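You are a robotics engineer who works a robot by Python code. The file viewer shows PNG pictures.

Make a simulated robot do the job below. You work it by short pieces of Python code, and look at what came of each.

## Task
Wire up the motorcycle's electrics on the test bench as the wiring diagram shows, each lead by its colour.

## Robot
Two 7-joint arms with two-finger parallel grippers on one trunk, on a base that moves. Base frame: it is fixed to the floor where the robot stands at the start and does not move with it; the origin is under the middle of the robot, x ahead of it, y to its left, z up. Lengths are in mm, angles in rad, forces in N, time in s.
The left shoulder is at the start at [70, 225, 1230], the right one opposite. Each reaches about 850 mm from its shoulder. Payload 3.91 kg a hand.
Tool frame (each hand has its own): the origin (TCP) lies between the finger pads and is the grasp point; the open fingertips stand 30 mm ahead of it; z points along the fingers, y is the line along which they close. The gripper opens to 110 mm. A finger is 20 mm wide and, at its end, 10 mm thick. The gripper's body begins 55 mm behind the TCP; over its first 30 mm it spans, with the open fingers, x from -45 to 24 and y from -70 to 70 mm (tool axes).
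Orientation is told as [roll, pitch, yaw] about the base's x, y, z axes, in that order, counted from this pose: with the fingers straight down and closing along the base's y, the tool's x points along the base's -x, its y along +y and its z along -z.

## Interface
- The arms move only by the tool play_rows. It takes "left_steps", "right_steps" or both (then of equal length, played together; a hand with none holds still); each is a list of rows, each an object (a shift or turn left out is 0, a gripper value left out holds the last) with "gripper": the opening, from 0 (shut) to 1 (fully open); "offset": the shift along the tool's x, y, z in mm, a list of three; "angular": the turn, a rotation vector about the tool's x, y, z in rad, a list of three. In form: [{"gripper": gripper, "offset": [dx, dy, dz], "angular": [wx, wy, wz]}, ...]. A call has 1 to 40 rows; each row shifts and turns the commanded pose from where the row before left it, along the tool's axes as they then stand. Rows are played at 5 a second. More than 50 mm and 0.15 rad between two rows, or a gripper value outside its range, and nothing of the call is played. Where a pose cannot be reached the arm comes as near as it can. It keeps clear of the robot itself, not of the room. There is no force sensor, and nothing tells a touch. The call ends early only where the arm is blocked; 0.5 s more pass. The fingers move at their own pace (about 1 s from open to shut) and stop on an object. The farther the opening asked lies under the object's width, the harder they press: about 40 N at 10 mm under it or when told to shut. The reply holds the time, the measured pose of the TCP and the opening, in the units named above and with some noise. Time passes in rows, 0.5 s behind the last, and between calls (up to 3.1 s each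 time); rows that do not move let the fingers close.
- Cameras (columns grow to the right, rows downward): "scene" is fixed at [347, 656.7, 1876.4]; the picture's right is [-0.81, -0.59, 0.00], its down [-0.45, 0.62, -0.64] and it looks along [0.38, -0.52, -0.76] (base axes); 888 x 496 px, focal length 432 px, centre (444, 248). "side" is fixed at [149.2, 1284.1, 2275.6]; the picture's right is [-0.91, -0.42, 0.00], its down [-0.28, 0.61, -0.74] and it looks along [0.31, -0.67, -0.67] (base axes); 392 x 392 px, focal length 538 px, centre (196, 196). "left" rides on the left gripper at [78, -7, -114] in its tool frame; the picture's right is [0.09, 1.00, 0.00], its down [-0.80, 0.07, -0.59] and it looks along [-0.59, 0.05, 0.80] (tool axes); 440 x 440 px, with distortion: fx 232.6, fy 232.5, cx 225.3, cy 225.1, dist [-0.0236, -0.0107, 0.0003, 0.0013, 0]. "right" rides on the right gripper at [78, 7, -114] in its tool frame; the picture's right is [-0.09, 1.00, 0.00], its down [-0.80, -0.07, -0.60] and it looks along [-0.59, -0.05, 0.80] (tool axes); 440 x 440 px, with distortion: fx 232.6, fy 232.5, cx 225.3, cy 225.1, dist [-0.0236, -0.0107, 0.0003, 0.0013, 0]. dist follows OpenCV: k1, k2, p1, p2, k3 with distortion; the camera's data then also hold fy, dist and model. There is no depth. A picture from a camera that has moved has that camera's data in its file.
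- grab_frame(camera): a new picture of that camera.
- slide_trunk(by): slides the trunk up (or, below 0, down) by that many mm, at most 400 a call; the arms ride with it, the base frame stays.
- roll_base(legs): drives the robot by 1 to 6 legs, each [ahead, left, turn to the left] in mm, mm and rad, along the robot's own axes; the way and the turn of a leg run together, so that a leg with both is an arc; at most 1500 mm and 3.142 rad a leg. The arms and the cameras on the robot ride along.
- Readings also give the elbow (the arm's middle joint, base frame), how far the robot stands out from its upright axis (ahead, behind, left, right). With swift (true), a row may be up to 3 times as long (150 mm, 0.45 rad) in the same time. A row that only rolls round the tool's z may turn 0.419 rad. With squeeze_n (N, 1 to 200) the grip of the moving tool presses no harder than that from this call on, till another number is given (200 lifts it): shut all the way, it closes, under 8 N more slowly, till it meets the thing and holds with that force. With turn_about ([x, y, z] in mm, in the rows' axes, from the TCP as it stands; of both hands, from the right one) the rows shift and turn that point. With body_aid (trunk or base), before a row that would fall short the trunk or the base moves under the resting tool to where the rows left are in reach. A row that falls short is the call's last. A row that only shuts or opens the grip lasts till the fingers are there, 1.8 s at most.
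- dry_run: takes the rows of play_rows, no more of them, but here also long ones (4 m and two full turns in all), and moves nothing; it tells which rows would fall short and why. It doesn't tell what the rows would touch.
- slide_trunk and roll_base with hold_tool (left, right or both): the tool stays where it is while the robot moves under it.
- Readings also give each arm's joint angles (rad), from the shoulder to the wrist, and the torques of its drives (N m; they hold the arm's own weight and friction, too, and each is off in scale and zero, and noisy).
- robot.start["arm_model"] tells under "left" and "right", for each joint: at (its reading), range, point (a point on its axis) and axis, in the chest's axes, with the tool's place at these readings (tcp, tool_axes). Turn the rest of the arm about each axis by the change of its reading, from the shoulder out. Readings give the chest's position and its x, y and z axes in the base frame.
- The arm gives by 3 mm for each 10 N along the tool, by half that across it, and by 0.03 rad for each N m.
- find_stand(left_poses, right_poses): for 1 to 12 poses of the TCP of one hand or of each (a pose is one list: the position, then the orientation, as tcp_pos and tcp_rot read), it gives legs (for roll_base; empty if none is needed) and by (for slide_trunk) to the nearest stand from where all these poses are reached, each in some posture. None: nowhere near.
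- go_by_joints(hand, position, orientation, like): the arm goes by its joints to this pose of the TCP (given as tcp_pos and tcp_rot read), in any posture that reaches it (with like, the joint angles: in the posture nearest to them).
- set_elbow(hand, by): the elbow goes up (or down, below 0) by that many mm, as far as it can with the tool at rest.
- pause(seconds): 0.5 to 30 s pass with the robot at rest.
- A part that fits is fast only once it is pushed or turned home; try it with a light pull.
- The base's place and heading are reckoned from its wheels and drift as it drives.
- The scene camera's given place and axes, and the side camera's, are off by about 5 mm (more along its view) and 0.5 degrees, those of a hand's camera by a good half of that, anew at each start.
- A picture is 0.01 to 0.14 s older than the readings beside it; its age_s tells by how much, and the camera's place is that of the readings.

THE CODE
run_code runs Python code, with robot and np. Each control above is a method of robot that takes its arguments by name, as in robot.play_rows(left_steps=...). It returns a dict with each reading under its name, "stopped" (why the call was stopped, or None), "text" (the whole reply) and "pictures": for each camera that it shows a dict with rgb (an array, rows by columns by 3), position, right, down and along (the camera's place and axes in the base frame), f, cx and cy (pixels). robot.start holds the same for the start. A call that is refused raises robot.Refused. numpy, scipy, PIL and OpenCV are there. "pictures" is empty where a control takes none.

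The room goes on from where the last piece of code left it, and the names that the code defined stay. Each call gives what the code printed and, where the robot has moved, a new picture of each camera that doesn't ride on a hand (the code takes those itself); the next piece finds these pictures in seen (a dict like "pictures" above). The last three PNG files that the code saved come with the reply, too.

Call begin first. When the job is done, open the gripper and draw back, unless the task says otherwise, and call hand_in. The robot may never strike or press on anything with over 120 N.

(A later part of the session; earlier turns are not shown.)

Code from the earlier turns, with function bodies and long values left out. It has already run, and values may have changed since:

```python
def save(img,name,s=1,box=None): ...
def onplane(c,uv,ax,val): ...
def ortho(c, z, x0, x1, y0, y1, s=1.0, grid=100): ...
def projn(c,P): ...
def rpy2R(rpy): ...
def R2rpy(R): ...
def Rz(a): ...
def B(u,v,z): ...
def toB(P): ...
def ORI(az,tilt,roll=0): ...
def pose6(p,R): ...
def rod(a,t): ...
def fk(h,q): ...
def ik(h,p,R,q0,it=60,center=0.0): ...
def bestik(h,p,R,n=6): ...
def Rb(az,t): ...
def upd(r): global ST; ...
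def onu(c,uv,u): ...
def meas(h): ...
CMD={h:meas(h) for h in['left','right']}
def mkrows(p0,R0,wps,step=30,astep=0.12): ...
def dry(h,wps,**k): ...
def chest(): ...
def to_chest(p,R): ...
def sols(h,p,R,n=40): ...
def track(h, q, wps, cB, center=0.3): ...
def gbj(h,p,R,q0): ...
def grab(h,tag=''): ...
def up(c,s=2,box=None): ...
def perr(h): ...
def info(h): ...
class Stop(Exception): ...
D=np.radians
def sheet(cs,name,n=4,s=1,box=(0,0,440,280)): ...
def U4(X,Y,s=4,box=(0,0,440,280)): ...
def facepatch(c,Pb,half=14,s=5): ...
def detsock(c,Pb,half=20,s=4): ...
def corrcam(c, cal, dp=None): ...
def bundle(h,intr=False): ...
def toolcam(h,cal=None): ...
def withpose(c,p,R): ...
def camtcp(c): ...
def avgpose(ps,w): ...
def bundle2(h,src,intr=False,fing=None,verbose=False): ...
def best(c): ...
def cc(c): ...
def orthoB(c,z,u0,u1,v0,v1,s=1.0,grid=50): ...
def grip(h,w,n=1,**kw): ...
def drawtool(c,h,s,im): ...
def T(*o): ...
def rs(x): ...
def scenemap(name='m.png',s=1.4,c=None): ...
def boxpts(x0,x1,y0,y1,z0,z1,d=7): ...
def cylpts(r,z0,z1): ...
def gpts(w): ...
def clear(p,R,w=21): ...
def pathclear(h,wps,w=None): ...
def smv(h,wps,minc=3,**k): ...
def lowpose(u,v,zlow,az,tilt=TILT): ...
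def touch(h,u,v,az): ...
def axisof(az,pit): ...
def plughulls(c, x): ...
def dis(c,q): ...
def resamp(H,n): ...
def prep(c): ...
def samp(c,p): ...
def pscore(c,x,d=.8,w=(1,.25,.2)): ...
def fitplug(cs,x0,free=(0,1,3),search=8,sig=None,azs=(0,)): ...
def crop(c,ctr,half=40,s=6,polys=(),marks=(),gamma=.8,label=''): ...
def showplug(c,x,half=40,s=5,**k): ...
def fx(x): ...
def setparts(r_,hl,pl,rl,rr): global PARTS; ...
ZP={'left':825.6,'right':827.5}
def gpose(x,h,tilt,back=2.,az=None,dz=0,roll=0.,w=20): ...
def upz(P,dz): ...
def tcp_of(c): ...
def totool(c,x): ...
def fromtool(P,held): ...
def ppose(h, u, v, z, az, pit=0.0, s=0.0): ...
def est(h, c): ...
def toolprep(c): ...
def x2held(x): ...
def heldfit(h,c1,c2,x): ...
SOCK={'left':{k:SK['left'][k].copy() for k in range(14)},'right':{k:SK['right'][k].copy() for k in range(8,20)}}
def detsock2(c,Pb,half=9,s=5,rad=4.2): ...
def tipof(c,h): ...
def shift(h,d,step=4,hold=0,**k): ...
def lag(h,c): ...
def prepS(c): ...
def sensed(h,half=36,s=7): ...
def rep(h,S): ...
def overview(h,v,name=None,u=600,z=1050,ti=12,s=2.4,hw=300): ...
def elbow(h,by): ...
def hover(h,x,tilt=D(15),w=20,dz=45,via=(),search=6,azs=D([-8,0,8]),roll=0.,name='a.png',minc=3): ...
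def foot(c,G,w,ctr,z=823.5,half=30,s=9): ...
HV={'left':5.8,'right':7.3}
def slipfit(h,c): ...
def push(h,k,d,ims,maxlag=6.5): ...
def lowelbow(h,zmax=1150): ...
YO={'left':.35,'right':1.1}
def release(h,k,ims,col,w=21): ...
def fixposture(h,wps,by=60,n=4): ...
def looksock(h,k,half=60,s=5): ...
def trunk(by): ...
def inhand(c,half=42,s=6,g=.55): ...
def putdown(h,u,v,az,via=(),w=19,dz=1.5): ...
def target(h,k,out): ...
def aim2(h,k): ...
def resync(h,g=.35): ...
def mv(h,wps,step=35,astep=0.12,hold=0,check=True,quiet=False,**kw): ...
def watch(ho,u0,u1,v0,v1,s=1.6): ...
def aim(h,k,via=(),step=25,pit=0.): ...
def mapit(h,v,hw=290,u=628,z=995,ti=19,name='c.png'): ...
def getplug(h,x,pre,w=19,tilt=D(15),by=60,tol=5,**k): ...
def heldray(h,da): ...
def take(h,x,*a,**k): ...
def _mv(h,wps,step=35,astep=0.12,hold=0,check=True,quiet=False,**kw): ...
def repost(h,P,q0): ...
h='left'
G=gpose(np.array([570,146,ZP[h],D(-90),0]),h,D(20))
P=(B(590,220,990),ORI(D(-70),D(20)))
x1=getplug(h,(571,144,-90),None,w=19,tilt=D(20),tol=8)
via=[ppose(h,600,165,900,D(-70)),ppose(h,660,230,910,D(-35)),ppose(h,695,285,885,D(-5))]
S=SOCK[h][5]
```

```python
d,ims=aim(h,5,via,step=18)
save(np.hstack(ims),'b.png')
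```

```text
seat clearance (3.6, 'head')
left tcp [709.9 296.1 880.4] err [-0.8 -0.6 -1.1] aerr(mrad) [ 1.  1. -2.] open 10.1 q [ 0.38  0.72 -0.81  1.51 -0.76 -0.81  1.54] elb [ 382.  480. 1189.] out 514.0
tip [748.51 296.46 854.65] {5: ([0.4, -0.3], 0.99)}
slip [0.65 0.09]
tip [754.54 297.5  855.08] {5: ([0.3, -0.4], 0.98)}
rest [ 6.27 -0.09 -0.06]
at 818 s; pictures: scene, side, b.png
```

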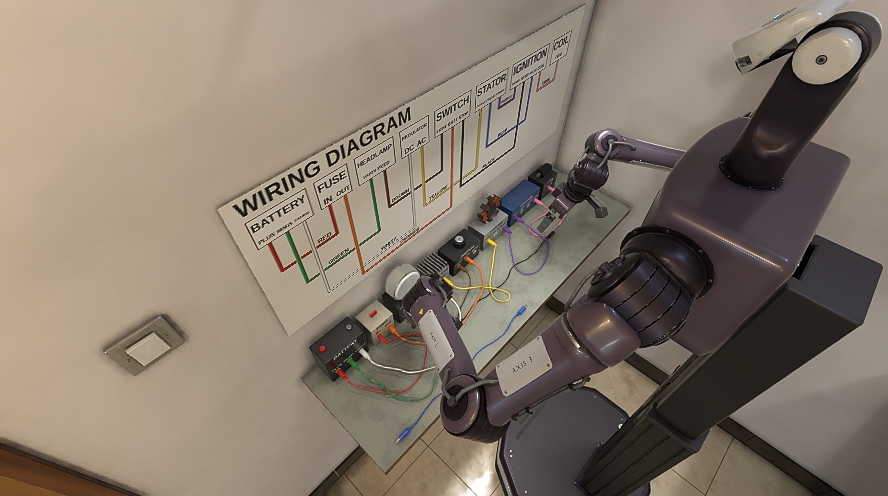

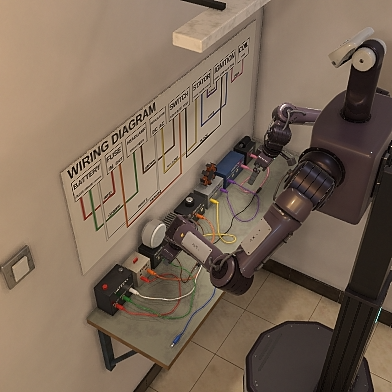

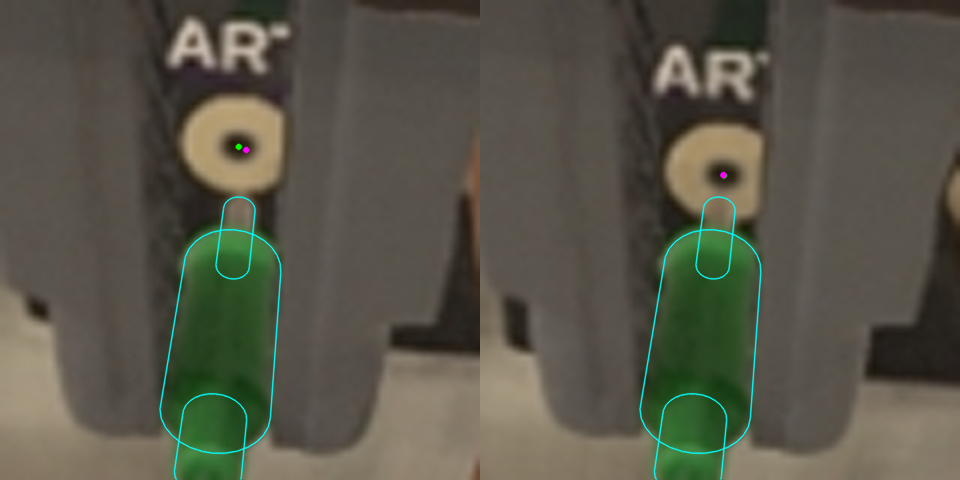

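```python
ims=push(h,5,d,ims)
release(h,5,ims,'green')
mapit(h,330,hw=290,u=600)
```

```text
depth/lag 2.7/1.4,0.1,-0.4 2.7/-1.4,-0.3,-0.3 6.7/-0.5,0.1,-0.8 7.9/-2.3,-0.1,-0.2 9.8/-3.3,-0.7,-0.6 12.3/-2.8,-1.0,-1.1 13.3/-4.7,-0.9,-1.1 13.8/-6.0,-0.8,-0.8 13.5/-8.2,-0.3,-0.6 | tip [13.21  0.17 -0.62] slip [0.32 0.19]
seated offset [0.58 0.72] 0.63
left tcp [599.6 329.2 995.5] err [-0.4 -0.8  0.5] aerr(mrad) [-2. -2.  0.] open 21.0 q [ 0.13  1.1  -0.54  2.13 -1.15 -0.78  2.04] elb [ 318.  555. 1259.] out 514.0
at 830 s; pictures: scene, side, b.png, c.png
```

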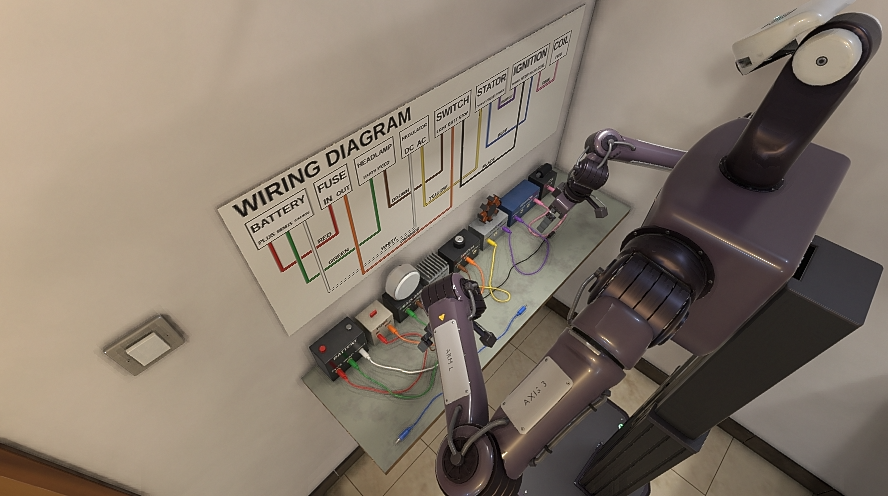

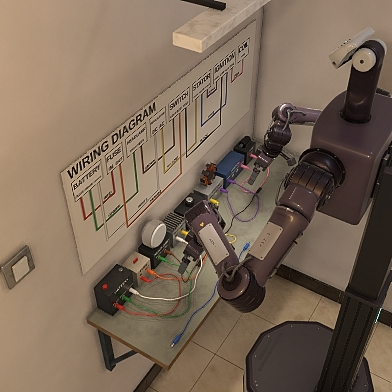

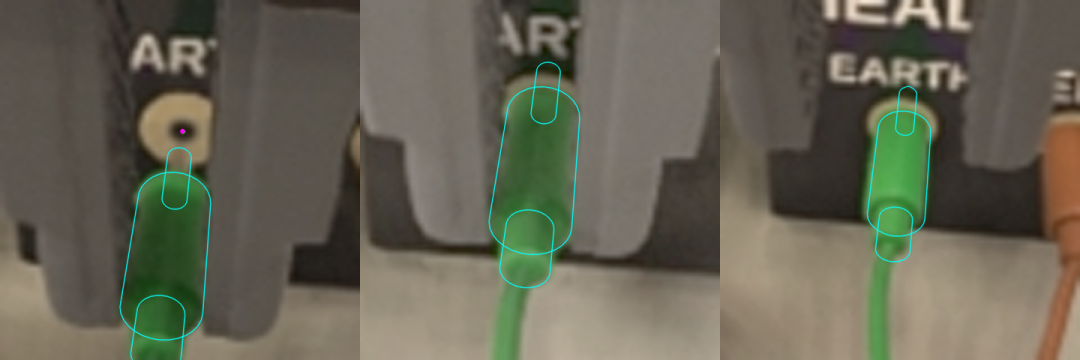

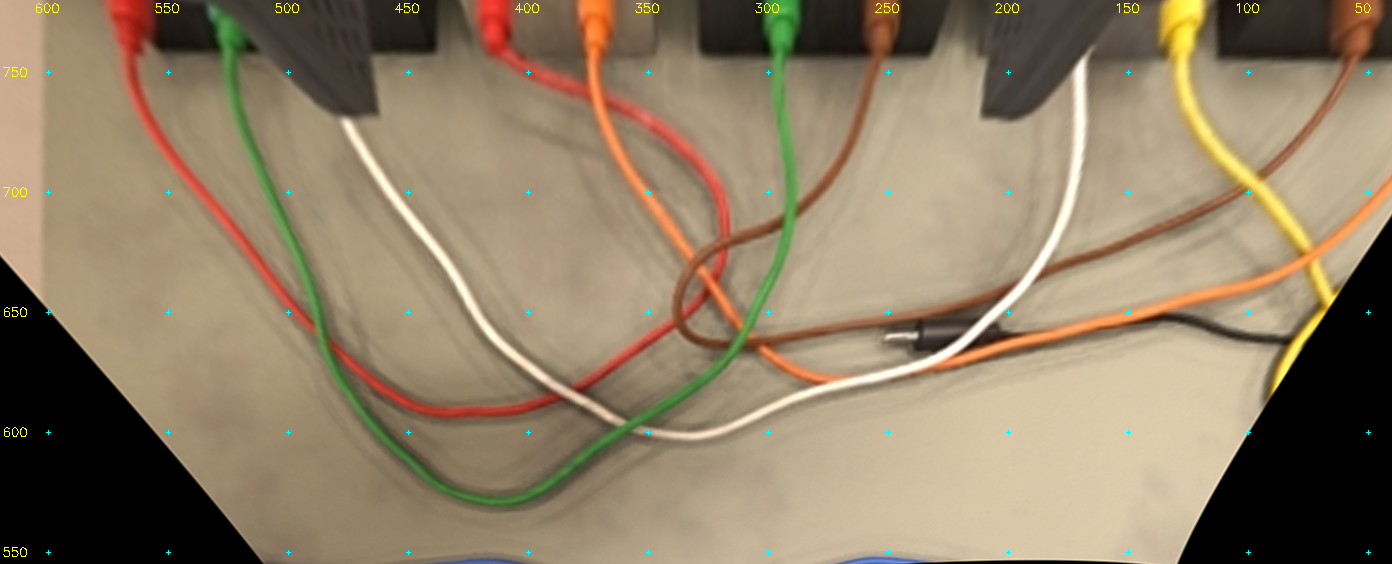

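```python
h='right'
print(info(h))
grip(h,17)
G=gpose(np.array([639,-235,ZP[h],D(-90),0]),h,D(15))
print(dry(h,[(B(620,-200,970),ORI(D(-45),D(15))),upz(G,90),upz(G,-3)]))
```

```text
right tcp [ 613.  -161.3  995.8] err [ 0.9 -1.2  0.7] aerr(mrad) [ 3. -1.  0.] open 109.6 q [ 0.14  0.79 -0.4   2.04 -1.43 -0.95  2.06] elb [ 323. -364. 1190.] out 514.0
right hand would fall short: row 6, 7, 8, 9, 10, 11, 12 (row 6: joint 5, 7 at its end (1 is at the shoulder); short by 2.0 mm and 0.052 rad; another posture of the arm reaches the last pose; with body_aid the robot looks for a place from which the rows are in reach)
at 832 s; pictures: scene, side
```

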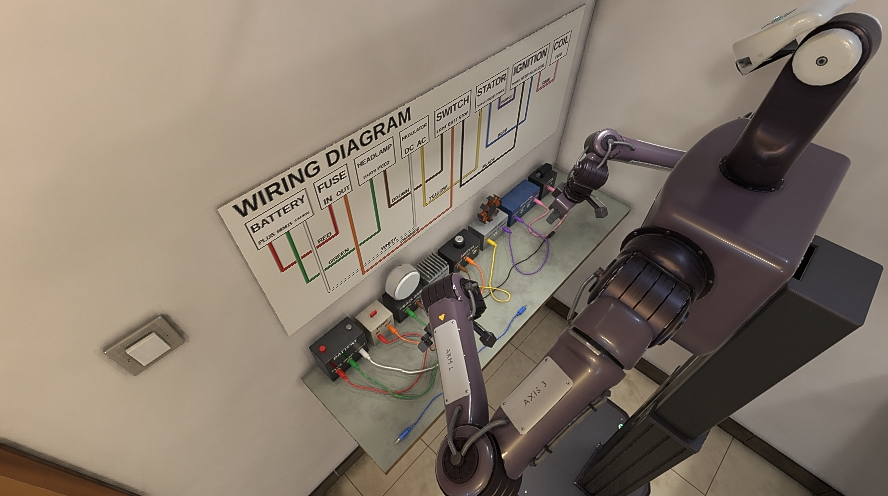

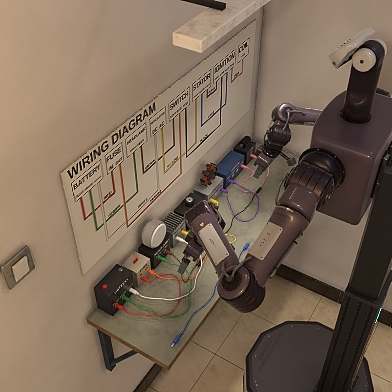

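```python
lowelbow(h)
print(info(h))
print(dry(h,[(B(620,-200,970),ORI(D(-45),D(15))),upz(G,90),upz(G,-3)]))
```

```text
elbow right tcp [ 612.7 -161.5  995.8] err [ 0.6 -1.3  0.7] aerr(mrad) [3. 5. 0.] open 17.4 q [ 0.14  0.79 -0.4   2.04 -1.45 -0.94  2.07] elb [ 324. -364. 1188.] out 513.0
right tcp [ 612.7 -161.5  995.8] err [ 0.6 -1.3  0.7] aerr(mrad) [3. 5. 0.] open 17.4 q [ 0.14  0.79 -0.4   2.04 -1.45 -0.94  2.07] elb [ 324. -364. 1188.] out 513.0
right hand would fall short: row 6, 7, 8, 9, 10, 11, 12 (row 6: joint 5, 7 at its end (1 is at the shoulder); short by 2.0 mm and 0.052 rad; another posture of the arm reaches the last pose; with body_aid the robot looks for a place from which the rows are in reach)
at 832 s; pictures: scene, side
```

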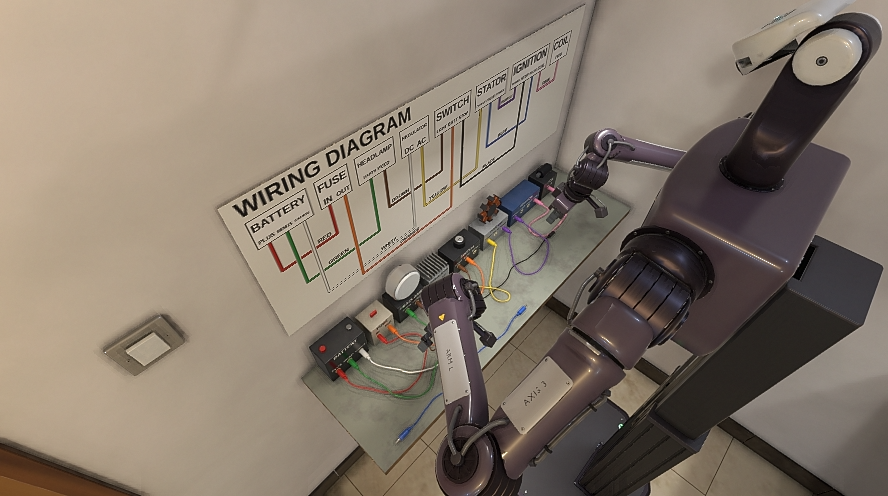

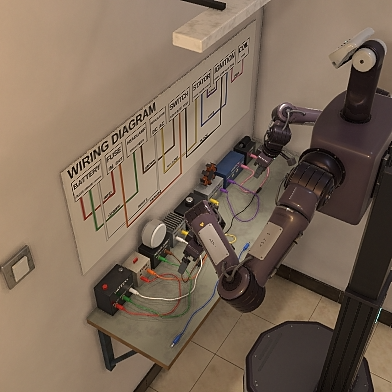

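```python
P=(B(635,-225,975),ORI(D(-70),D(15)))
repost(h,P,np.array([-0.1,0.3,-0.2,1.85,-0.3,-1.6,2.0]))
print(dry(h,[upz(G,90),upz(G,-3)]))
```

```text
plan [-0.09  0.17  0.05  1.89 -0.47 -1.72  1.66] 0.0 0.29 (65.0, 'rotor') zmin 975 vmin -366
None right tcp [ 634.7 -224.5  975.3] err [-0.2  0.3  0.2] aerr(mrad) [-2.  1.  1.] open 17.4 q [-0.1   0.18  0.03  1.9  -0.42 -1.72  1.62] elb [ 268. -215. 1107.] out 335.0
every row is in reach
at 834 s; pictures: scene, side
```

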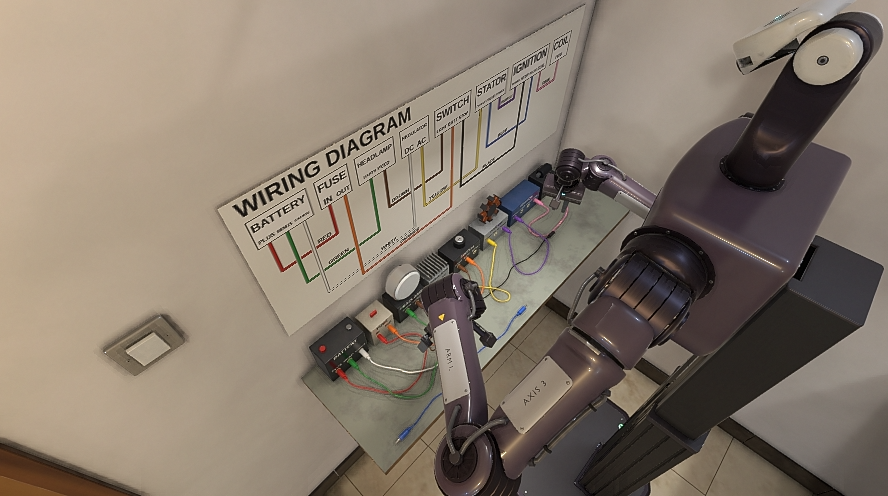

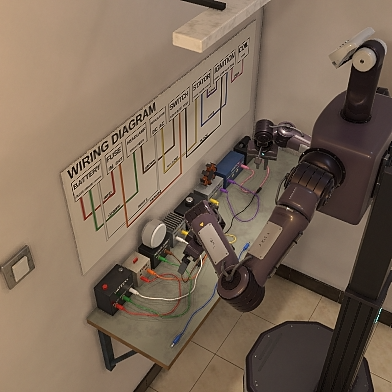

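```python
x1=getplug(h,(639,-235,-90),None,w=17,tol=8)
```

```text
clear at grasp (60.0, 'ign')
right tcp [ 638.7 -226.6  895.7] err [-0.3 -0.1  0.6] aerr(mrad) [-0.  4. -2.] open 17.4 q [-0.05  0.27 -0.12  1.63 -0.22 -1.58  1.92] elb [ 282. -234. 1113.] out 362.0
[641.2 -234.0 827.5 az -91.1 pit 0.0] 0.43
at 836 s; pictures: scene, side, a.png
```

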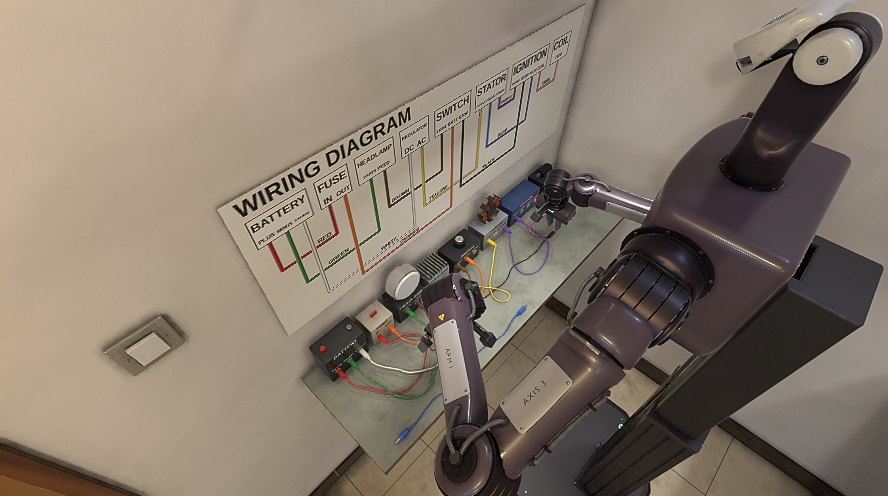

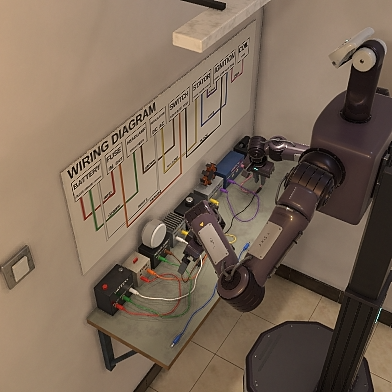

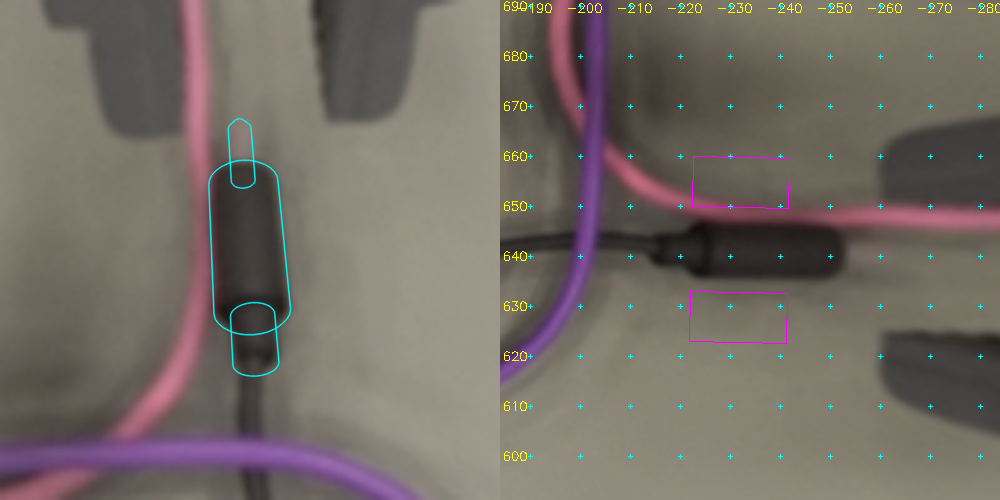

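```python
take(h,x1,w=17,nudge=-15)
```

```text
down [625.8 -234.0 827.5 az -91.1 pit 0.0] ez 0.6 low 822.4 press 4.4
Traceback (most recent call last):
  File "code115", line 1, in <module>
    take(h,x1,w=17,nudge=-15)
    ~~~~^^^^^^^^^^^^^^^^^^^^^
  File "code79", line 8, in take
    with contextlib.redirect_stdout(f): _take(h,x,*a,**k)
                                        ~~~~~^^^^^^^^^^^^
  File "code52", line 21, in take
    save(crop(c0,(225,190),50,7),'a.png');raise Stop('finger stands on something')
                                          ^^^^^^^^^^^^^^^^^^^^^^^^^^^^^^^^^^^^^^^^
Stop: finger stands on something
at 840 s; pictures: scene, side, a.png
```

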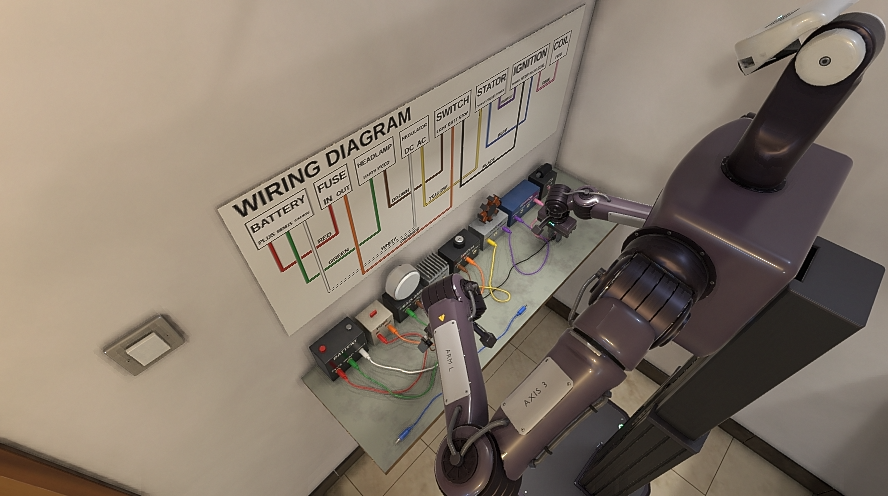

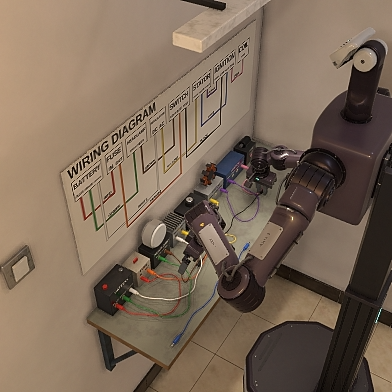

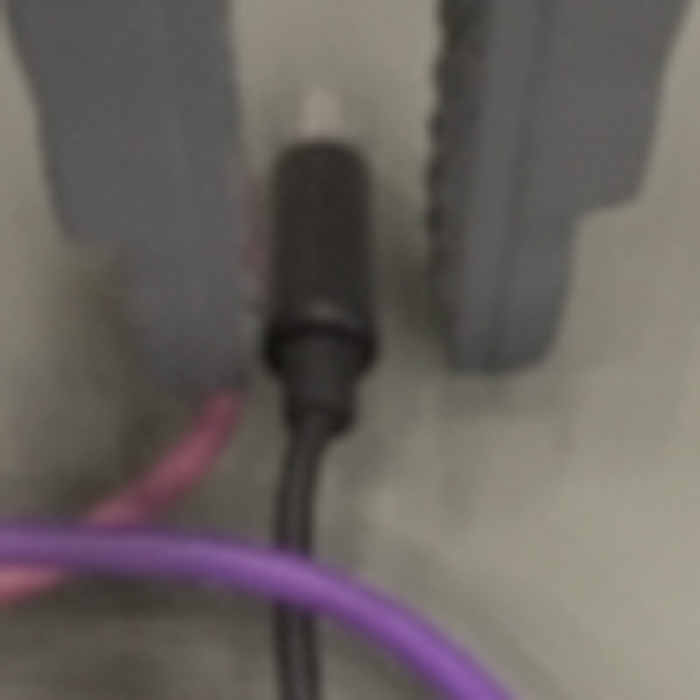

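```python
shift(h,[0,0,20],step=7)
x1=hover(h,[626,-234,0,D(-91),0],w=17)
```

```text
clear at grasp (72.2, 'ign')
right tcp [ 625.6 -225.8  895.2] err [-0.5 -0.2  0.1] aerr(mrad) [ 2. -2. -0.] open 17.3 q [-0.09  0.27 -0.12  1.67 -0.16 -1.58  1.89] elb [ 268. -234. 1111.] out 363.0
[626.6 -234.7 827.5 az -94.8 pit 0.0] 0.42
at 843 s; pictures: scene, side, a.png
```

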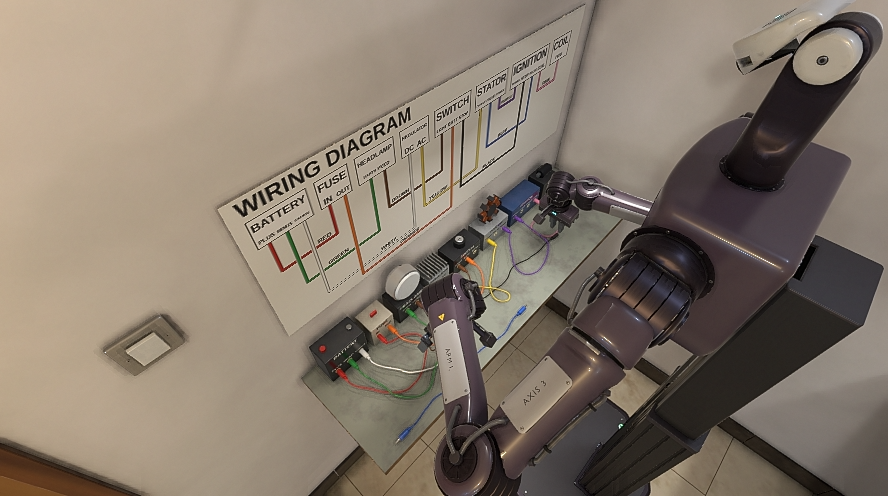

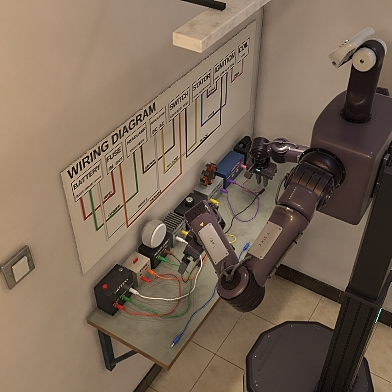

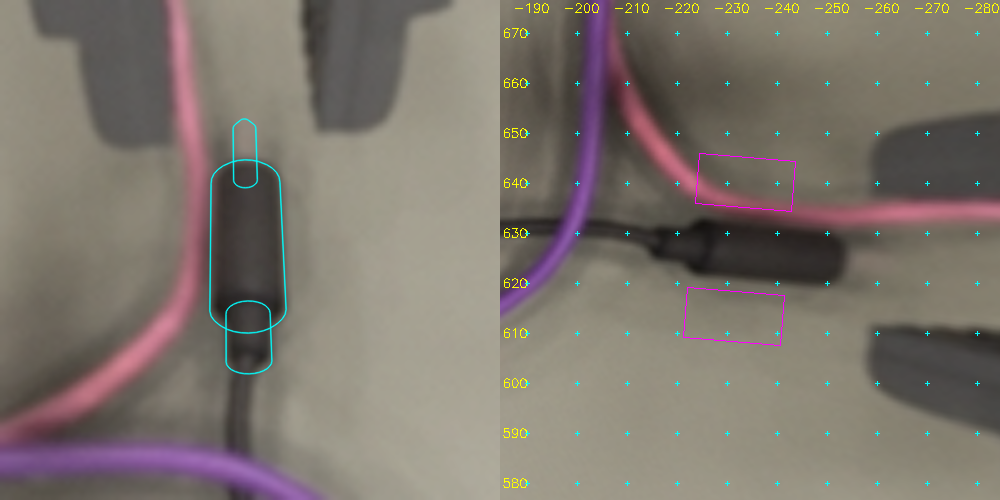

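```python
print(ZP,HV,YO)
c=prep(grab(h));save(orthoB(c,823,570,720,-340,-170,5,10),'a.png')
```

```text
{'left': 825.6, 'right': 827.5} {'left': 5.8, 'right': 7.3} {'left': 0.35, 'right': 1.1}
at 843 s; pictures: a.png
```

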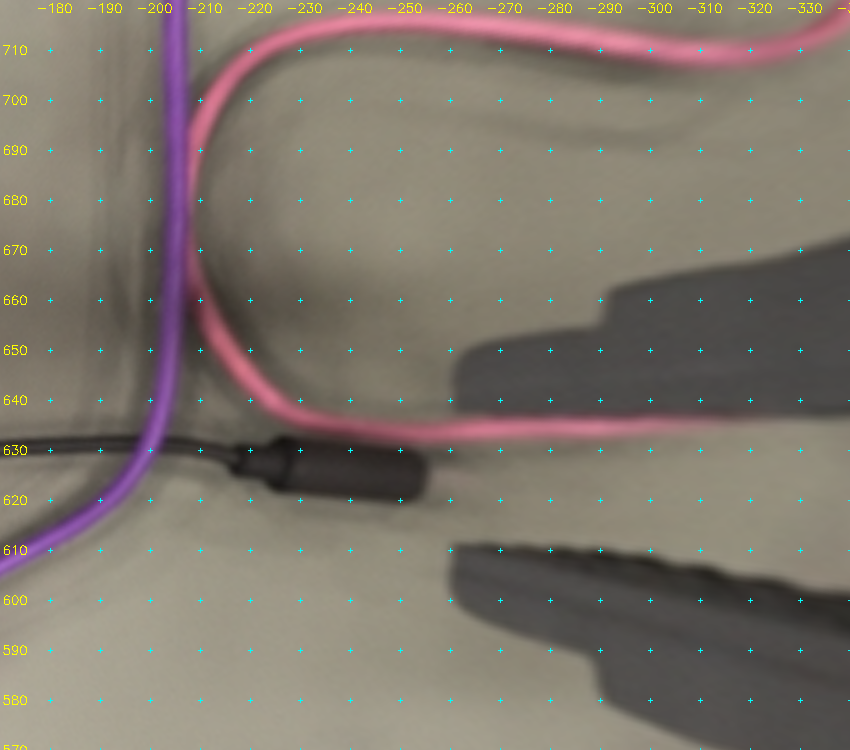

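```python
grip(h,1)
def fp(u,v,dz=0.8,az=-90,ti=8): return gpose(np.array([u,v,0,D(az),0]),h,D(ti),back=0,dz=dz,w=2)
A_=fp(614,-284);print(clear(*A_,2),clear(*fp(660,-284),2))
smv(h,[upz(A_,40),upz(A_,12)],step=15,quiet=True)
smv(h,A_,step=4,check=False,quiet=True,minc=0)
c=prep(grab(h));p,R=est(h,c);print('low',min((p+R@[10,s*9,30])[2] for s in(1,-1)),'press',(p-CMD[h][0])[2])
smv(h,[fp(655,-284),fp(657,-243)],step=6,check=False,quiet=True,minc=0)
shift(h,[-2,-2,0]);shift(h,[0,0,45],step=15)
x1=hover(h,[626.6,-234.7,0,D(-94),0],w=17)
```

```text
(85.1, 'ign') (39.1, 'ign')
low 819.9490586136604 press 0.6651320615811755
clear at grasp (69.3, 'ign')
right tcp [ 628.8 -227.9  895.3] err [ 1.6 -1.6  0.2] aerr(mrad) [-1. -4. -1.] open 16.8 q [-0.08  0.27 -0.14  1.66 -0.11 -1.59  1.9 ] elb [ 277. -235. 1112.] out 364.0
[627.6 -234.6 827.5 az -95.5 pit 0.0] 0.43
at 854 s; pictures: scene, side, a.png
```

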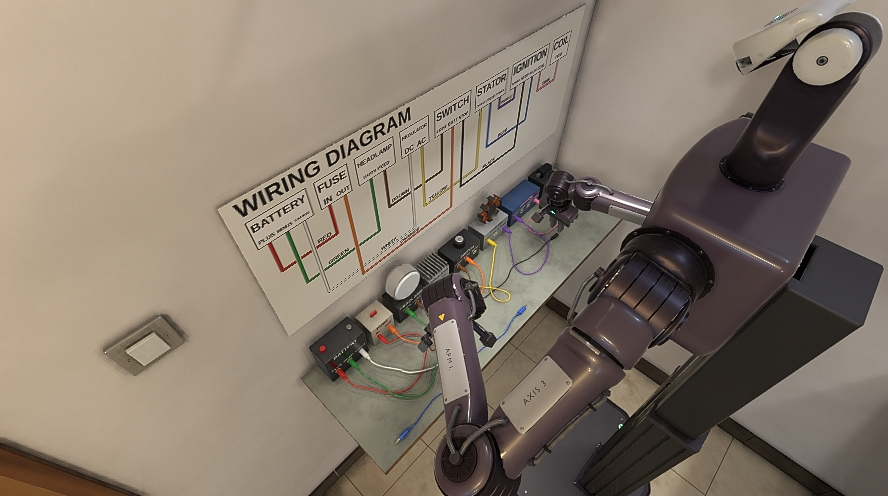

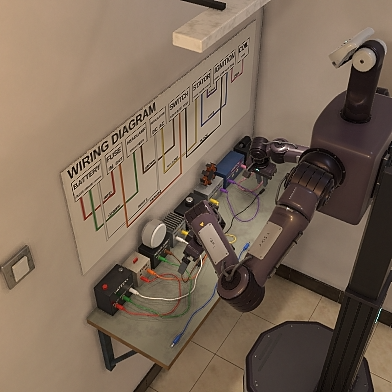

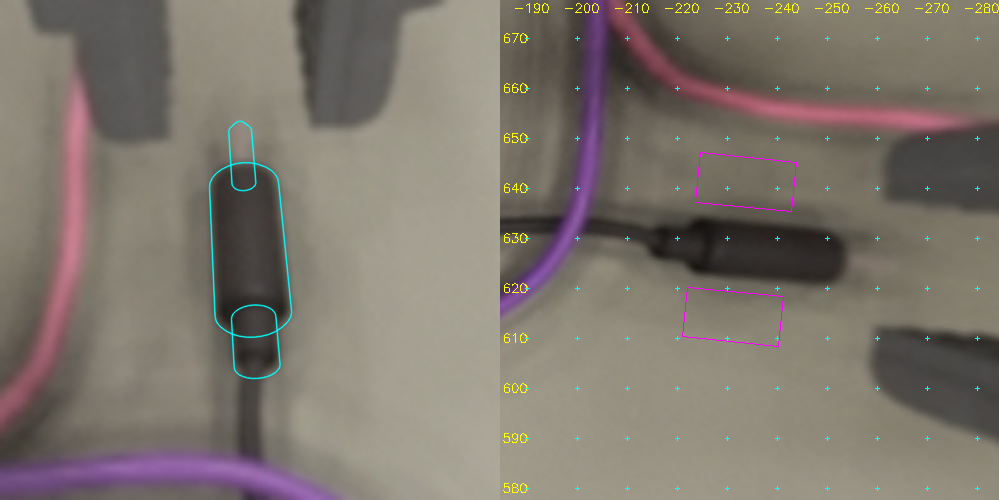

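```python
take(h,x1,w=17,lift=15)
wps=[ppose(h,622,-290,848,D(-90)),ppose(h,615,-380,852,D(-85)),ppose(h,615,-445,852,D(-75))]
print(dry(h,wps),pathclear(h,wps))
```

```text
down [627.4 -234.0 827.5 az -95.4 pit 0.0] ez -1.3 low 819.5 press 0.0
opening 10.4
held [-4.19  0.62 26.28] [-96.53   0.01  26.1 ] moved [-0.54 -0.68] 0.27 z 827.5
held [-3.88  0.89 25.77]
every row is in reach (51.4, 'wall')
at 858 s; pictures: scene, side, t.png
```

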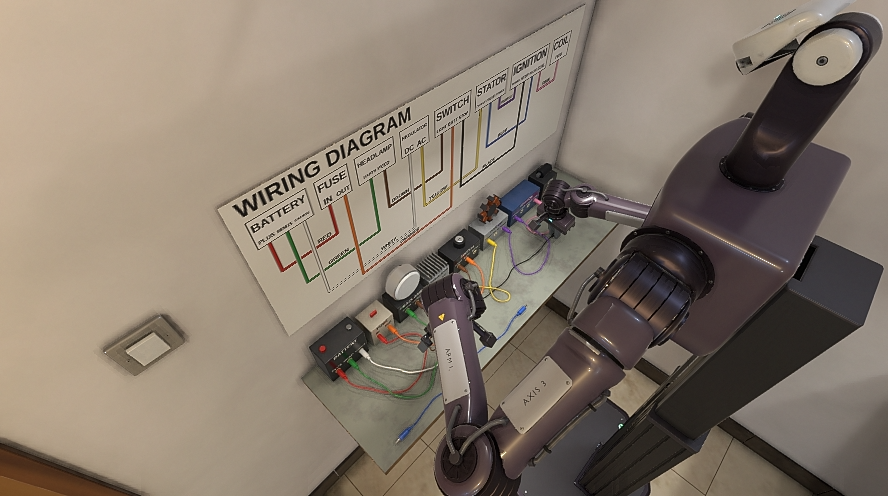

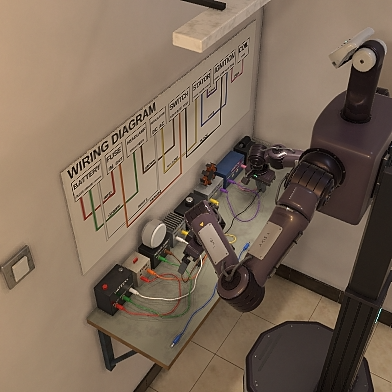

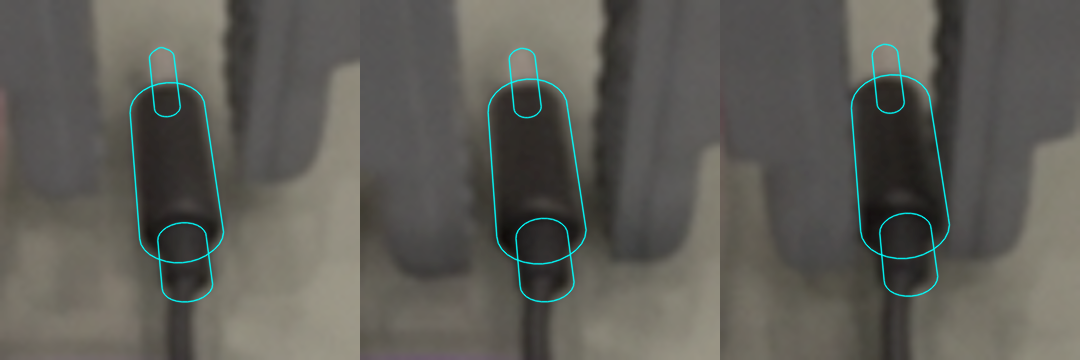

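```python
P=(B(615,150,995),ORI(D(-15),D(19)))
print(dry('left',[P]))
smv('left',P)
ims_=[watch('left',560,770,-120,330,2.2)]
smv(h,wps[:1],step=8,hold=1)
ims_.append(watch('left',560,770,-120,330,2.2))
save(np.vstack(ims_),'a.png')
```

```text
every row is in reach
left tcp [614.3 149.3 994.6] err [-0.7 -0.7 -0.4] aerr(mrad) [3. 1. 5.] open 110.0 q [ 0.74  0.64 -1.18  1.95 -1.37 -0.91  2.33] elb [ 461.  454. 1222.] out 366.0
right tcp [ 622.2 -278.8  871. ] err [ 1.1  0.7 -0.9] aerr(mrad) [ 6. -1.  1.] open 10.4 q [-0.12  0.28 -0.01  1.6  -0.16 -1.48  1.76] elb [ 262. -239. 1114.] out 373.0
at 862 s; pictures: scene, side, a.png
```

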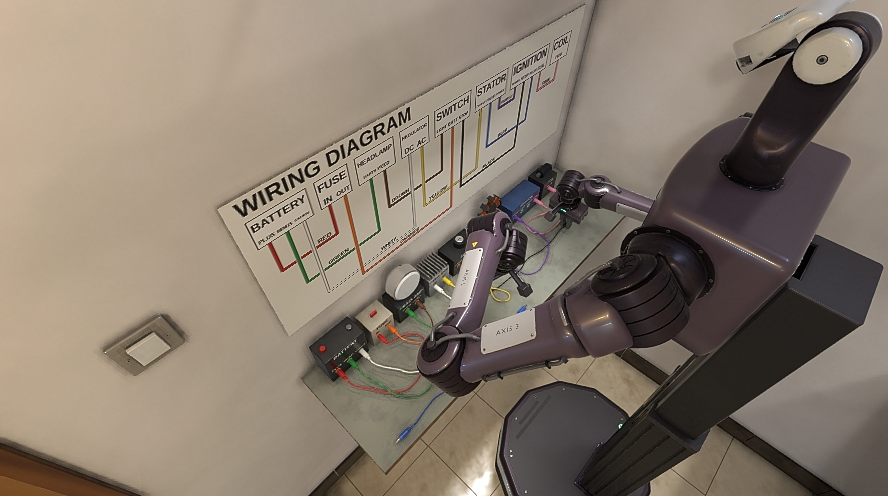

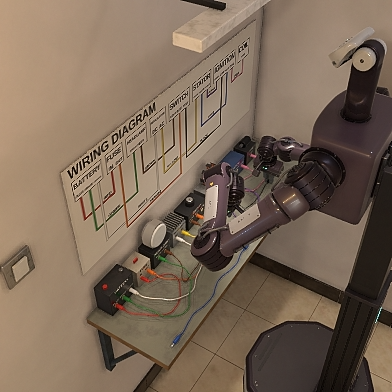

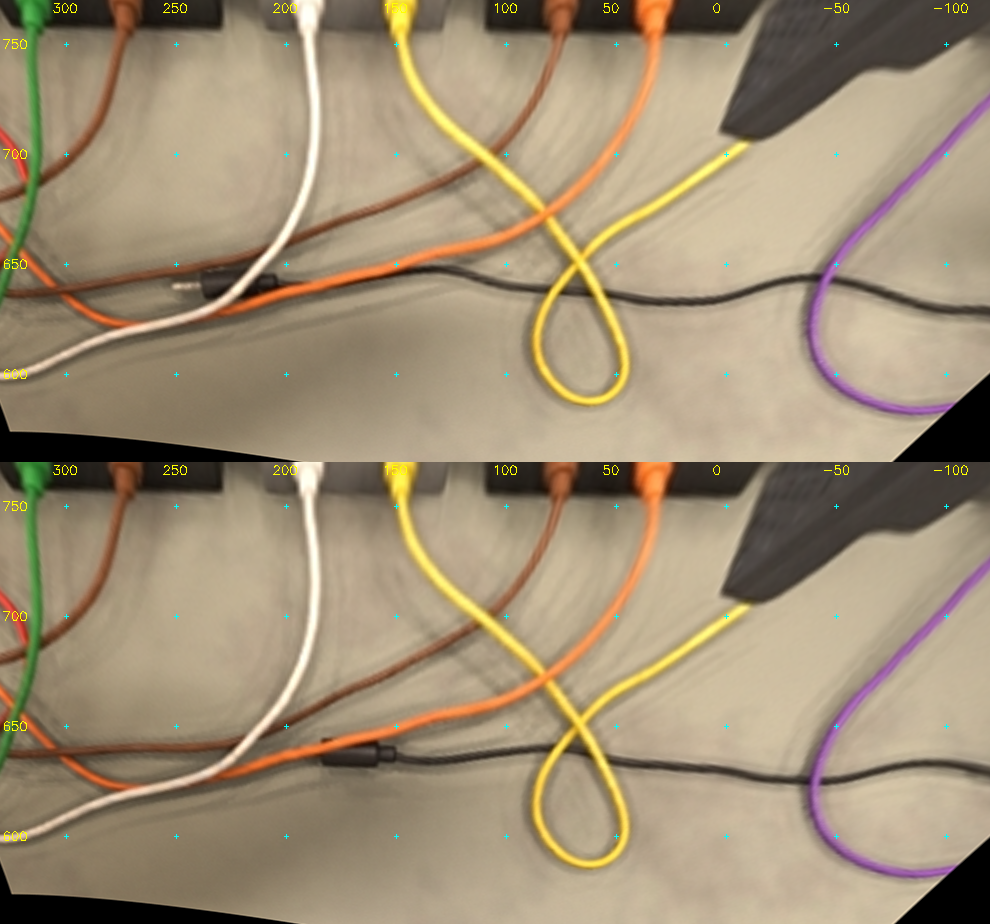

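```python
ims_=[]
for P in [ppose(h,616,-365,852,D(-86)),ppose(h,615,-405,852,D(-82))]:
    smv(h,P,step=7,hold=1);ims_.append(watch('left',560,770,-120,330,2.2))
save(np.vstack(ims_),'a.png')
```

```text
right tcp [ 614.3 -355.1  874.9] err [-0.1 -0.5 -1. ] aerr(mrad) [ 7.  4. -1.] open 10.4 q [-0.13  0.27  0.22  1.56 -0.27 -1.41  1.58] elb [ 261. -240. 1114.] out 450.0
right tcp [ 612.2 -394.3  877.1] err [-0.4  0.4  1.2] aerr(mrad) [-2. -2. -2.] open 10.4 q [-0.12  0.29  0.31  1.51 -0.33 -1.36  1.48] elb [ 262. -250. 1115.] out 490.0
at 868 s; pictures: scene, side, a.png
```

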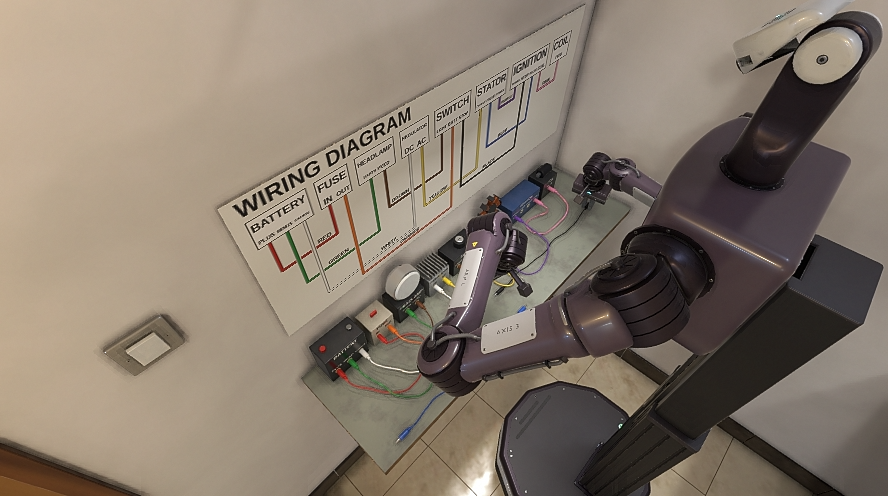

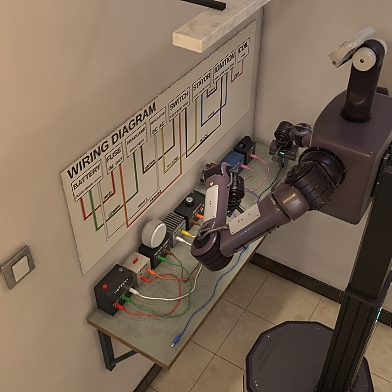

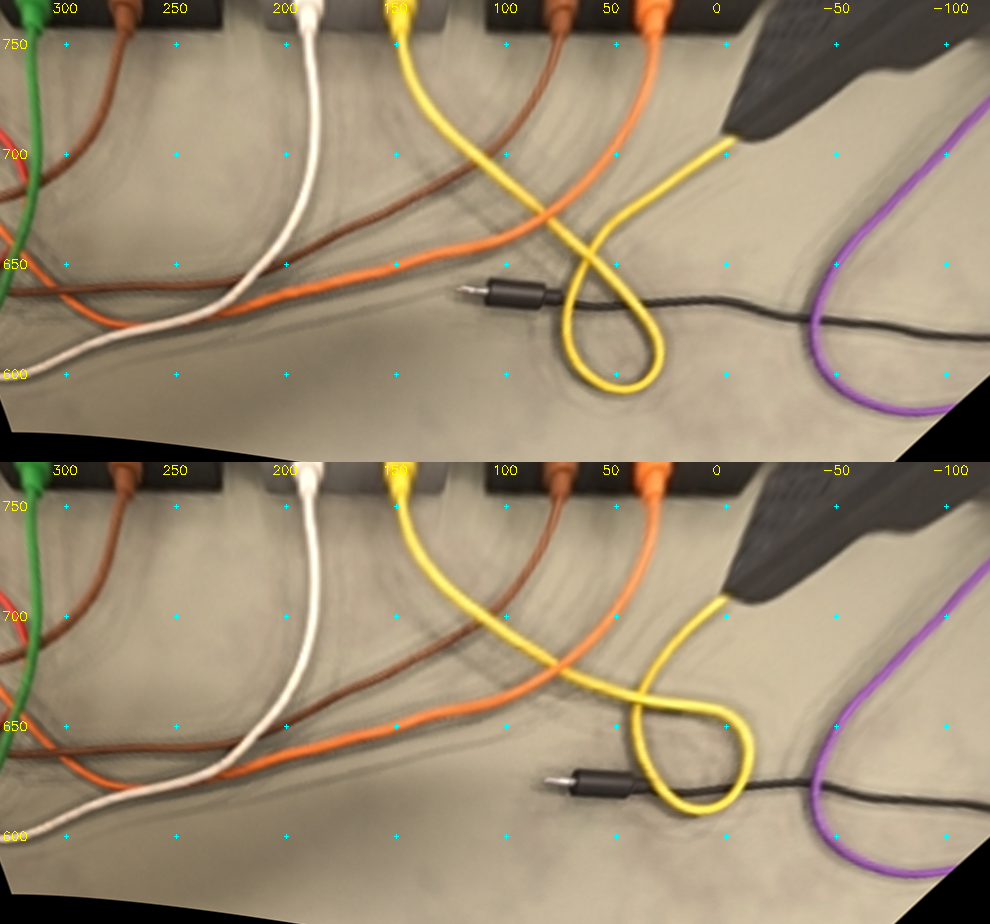

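```python
ims_=[]
for P in [ppose(h,580,-420,848,D(-88)),ppose(h,565,-445,848,D(-88))]:
    print(pathclear(h,[P]))
    smv(h,P,step=7,hold=1);ims_.append(watch('left',560,770,-120,330,2.2))
save(np.vstack(ims_),'a.png')
```

```text
(85.0, 'wall')
right tcp [ 578.5 -410.2  870.9] err [-0.3 -0.6 -1. ] aerr(mrad) [3. 0. 5.] open 10.4 q [-0.18  0.26  0.39  1.55 -0.31 -1.36  1.49] elb [ 242. -241. 1114.] out 505.0
(60.0, 'wall')
right tcp [ 563.4 -434.2  871. ] err [-0.3  0.3 -0.9] aerr(mrad) [ 5. -1.  5.] open 10.4 q [-0.2   0.25  0.47  1.54 -0.35 -1.34  1.45] elb [ 238. -242. 1115.] out 529.0
at 872 s; pictures: scene, side, a.png
```

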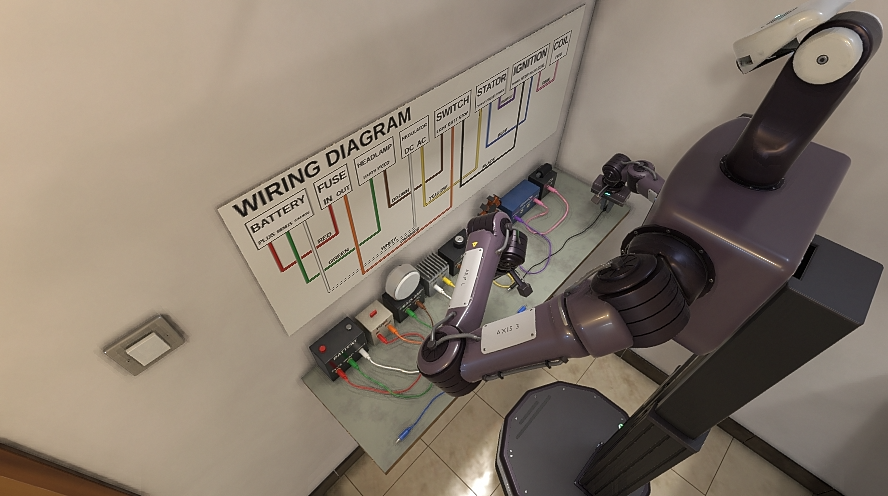

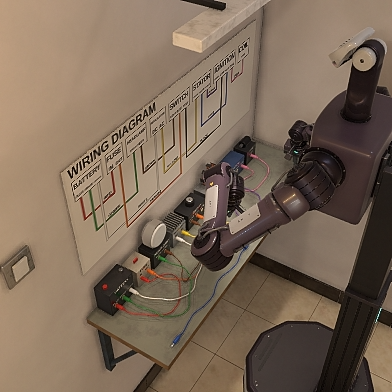

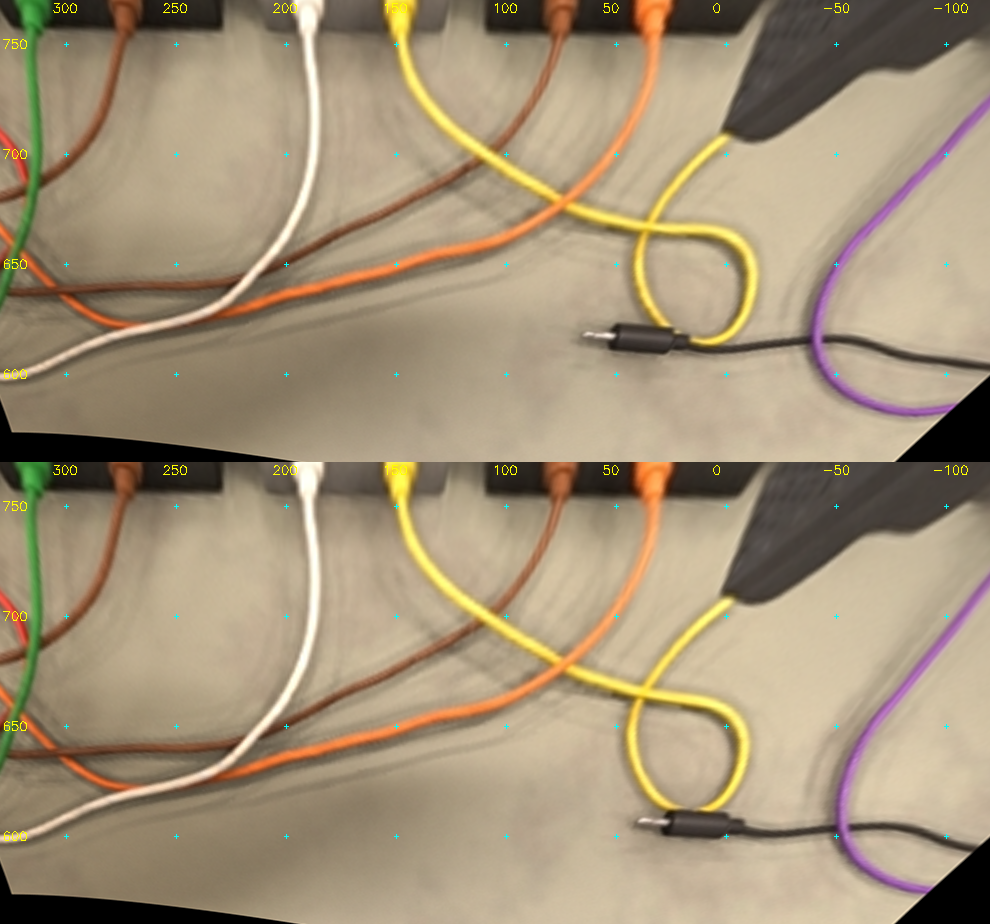

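```python
c=prep(grab(h));save(np.hstack(inhand(c)),'t.png');print(slipfit(h,c))
via=[ppose(h,600,-410,895,D(-75)),ppose(h,660,-320,915,D(-40)),ppose(h,698,-245,890,D(-5))]
S=SOCK[h][16];print(S)
print(dry(h,via+[ppose(h,S[0]+13,S[1],S[2],0,s=26)]))
smv(h,via,step=15,hold=1)
save(watch('left',560,770,-120,330,2.2),'a.png')
c=prep(grab(h));save(np.hstack(inhand(c)),'b.png');print(slipfit(h,c))
```

```text
[0.25 0.  ]
[ 757.5  -225.76  856.65]
every row is in reach
right tcp [ 688.  -244.6  914. ] err [0.5 0.3 0.1] aerr(mrad) [-2.  0. -1.] open 10.4 q [ 0.01  0.27  0.16  1.58 -0.93 -1.22  0.89] elb [ 299. -240. 1112.] out 415.0
[0.39 0.45]
at 878 s; pictures: scene, side, t.png, a.png, b.png
```

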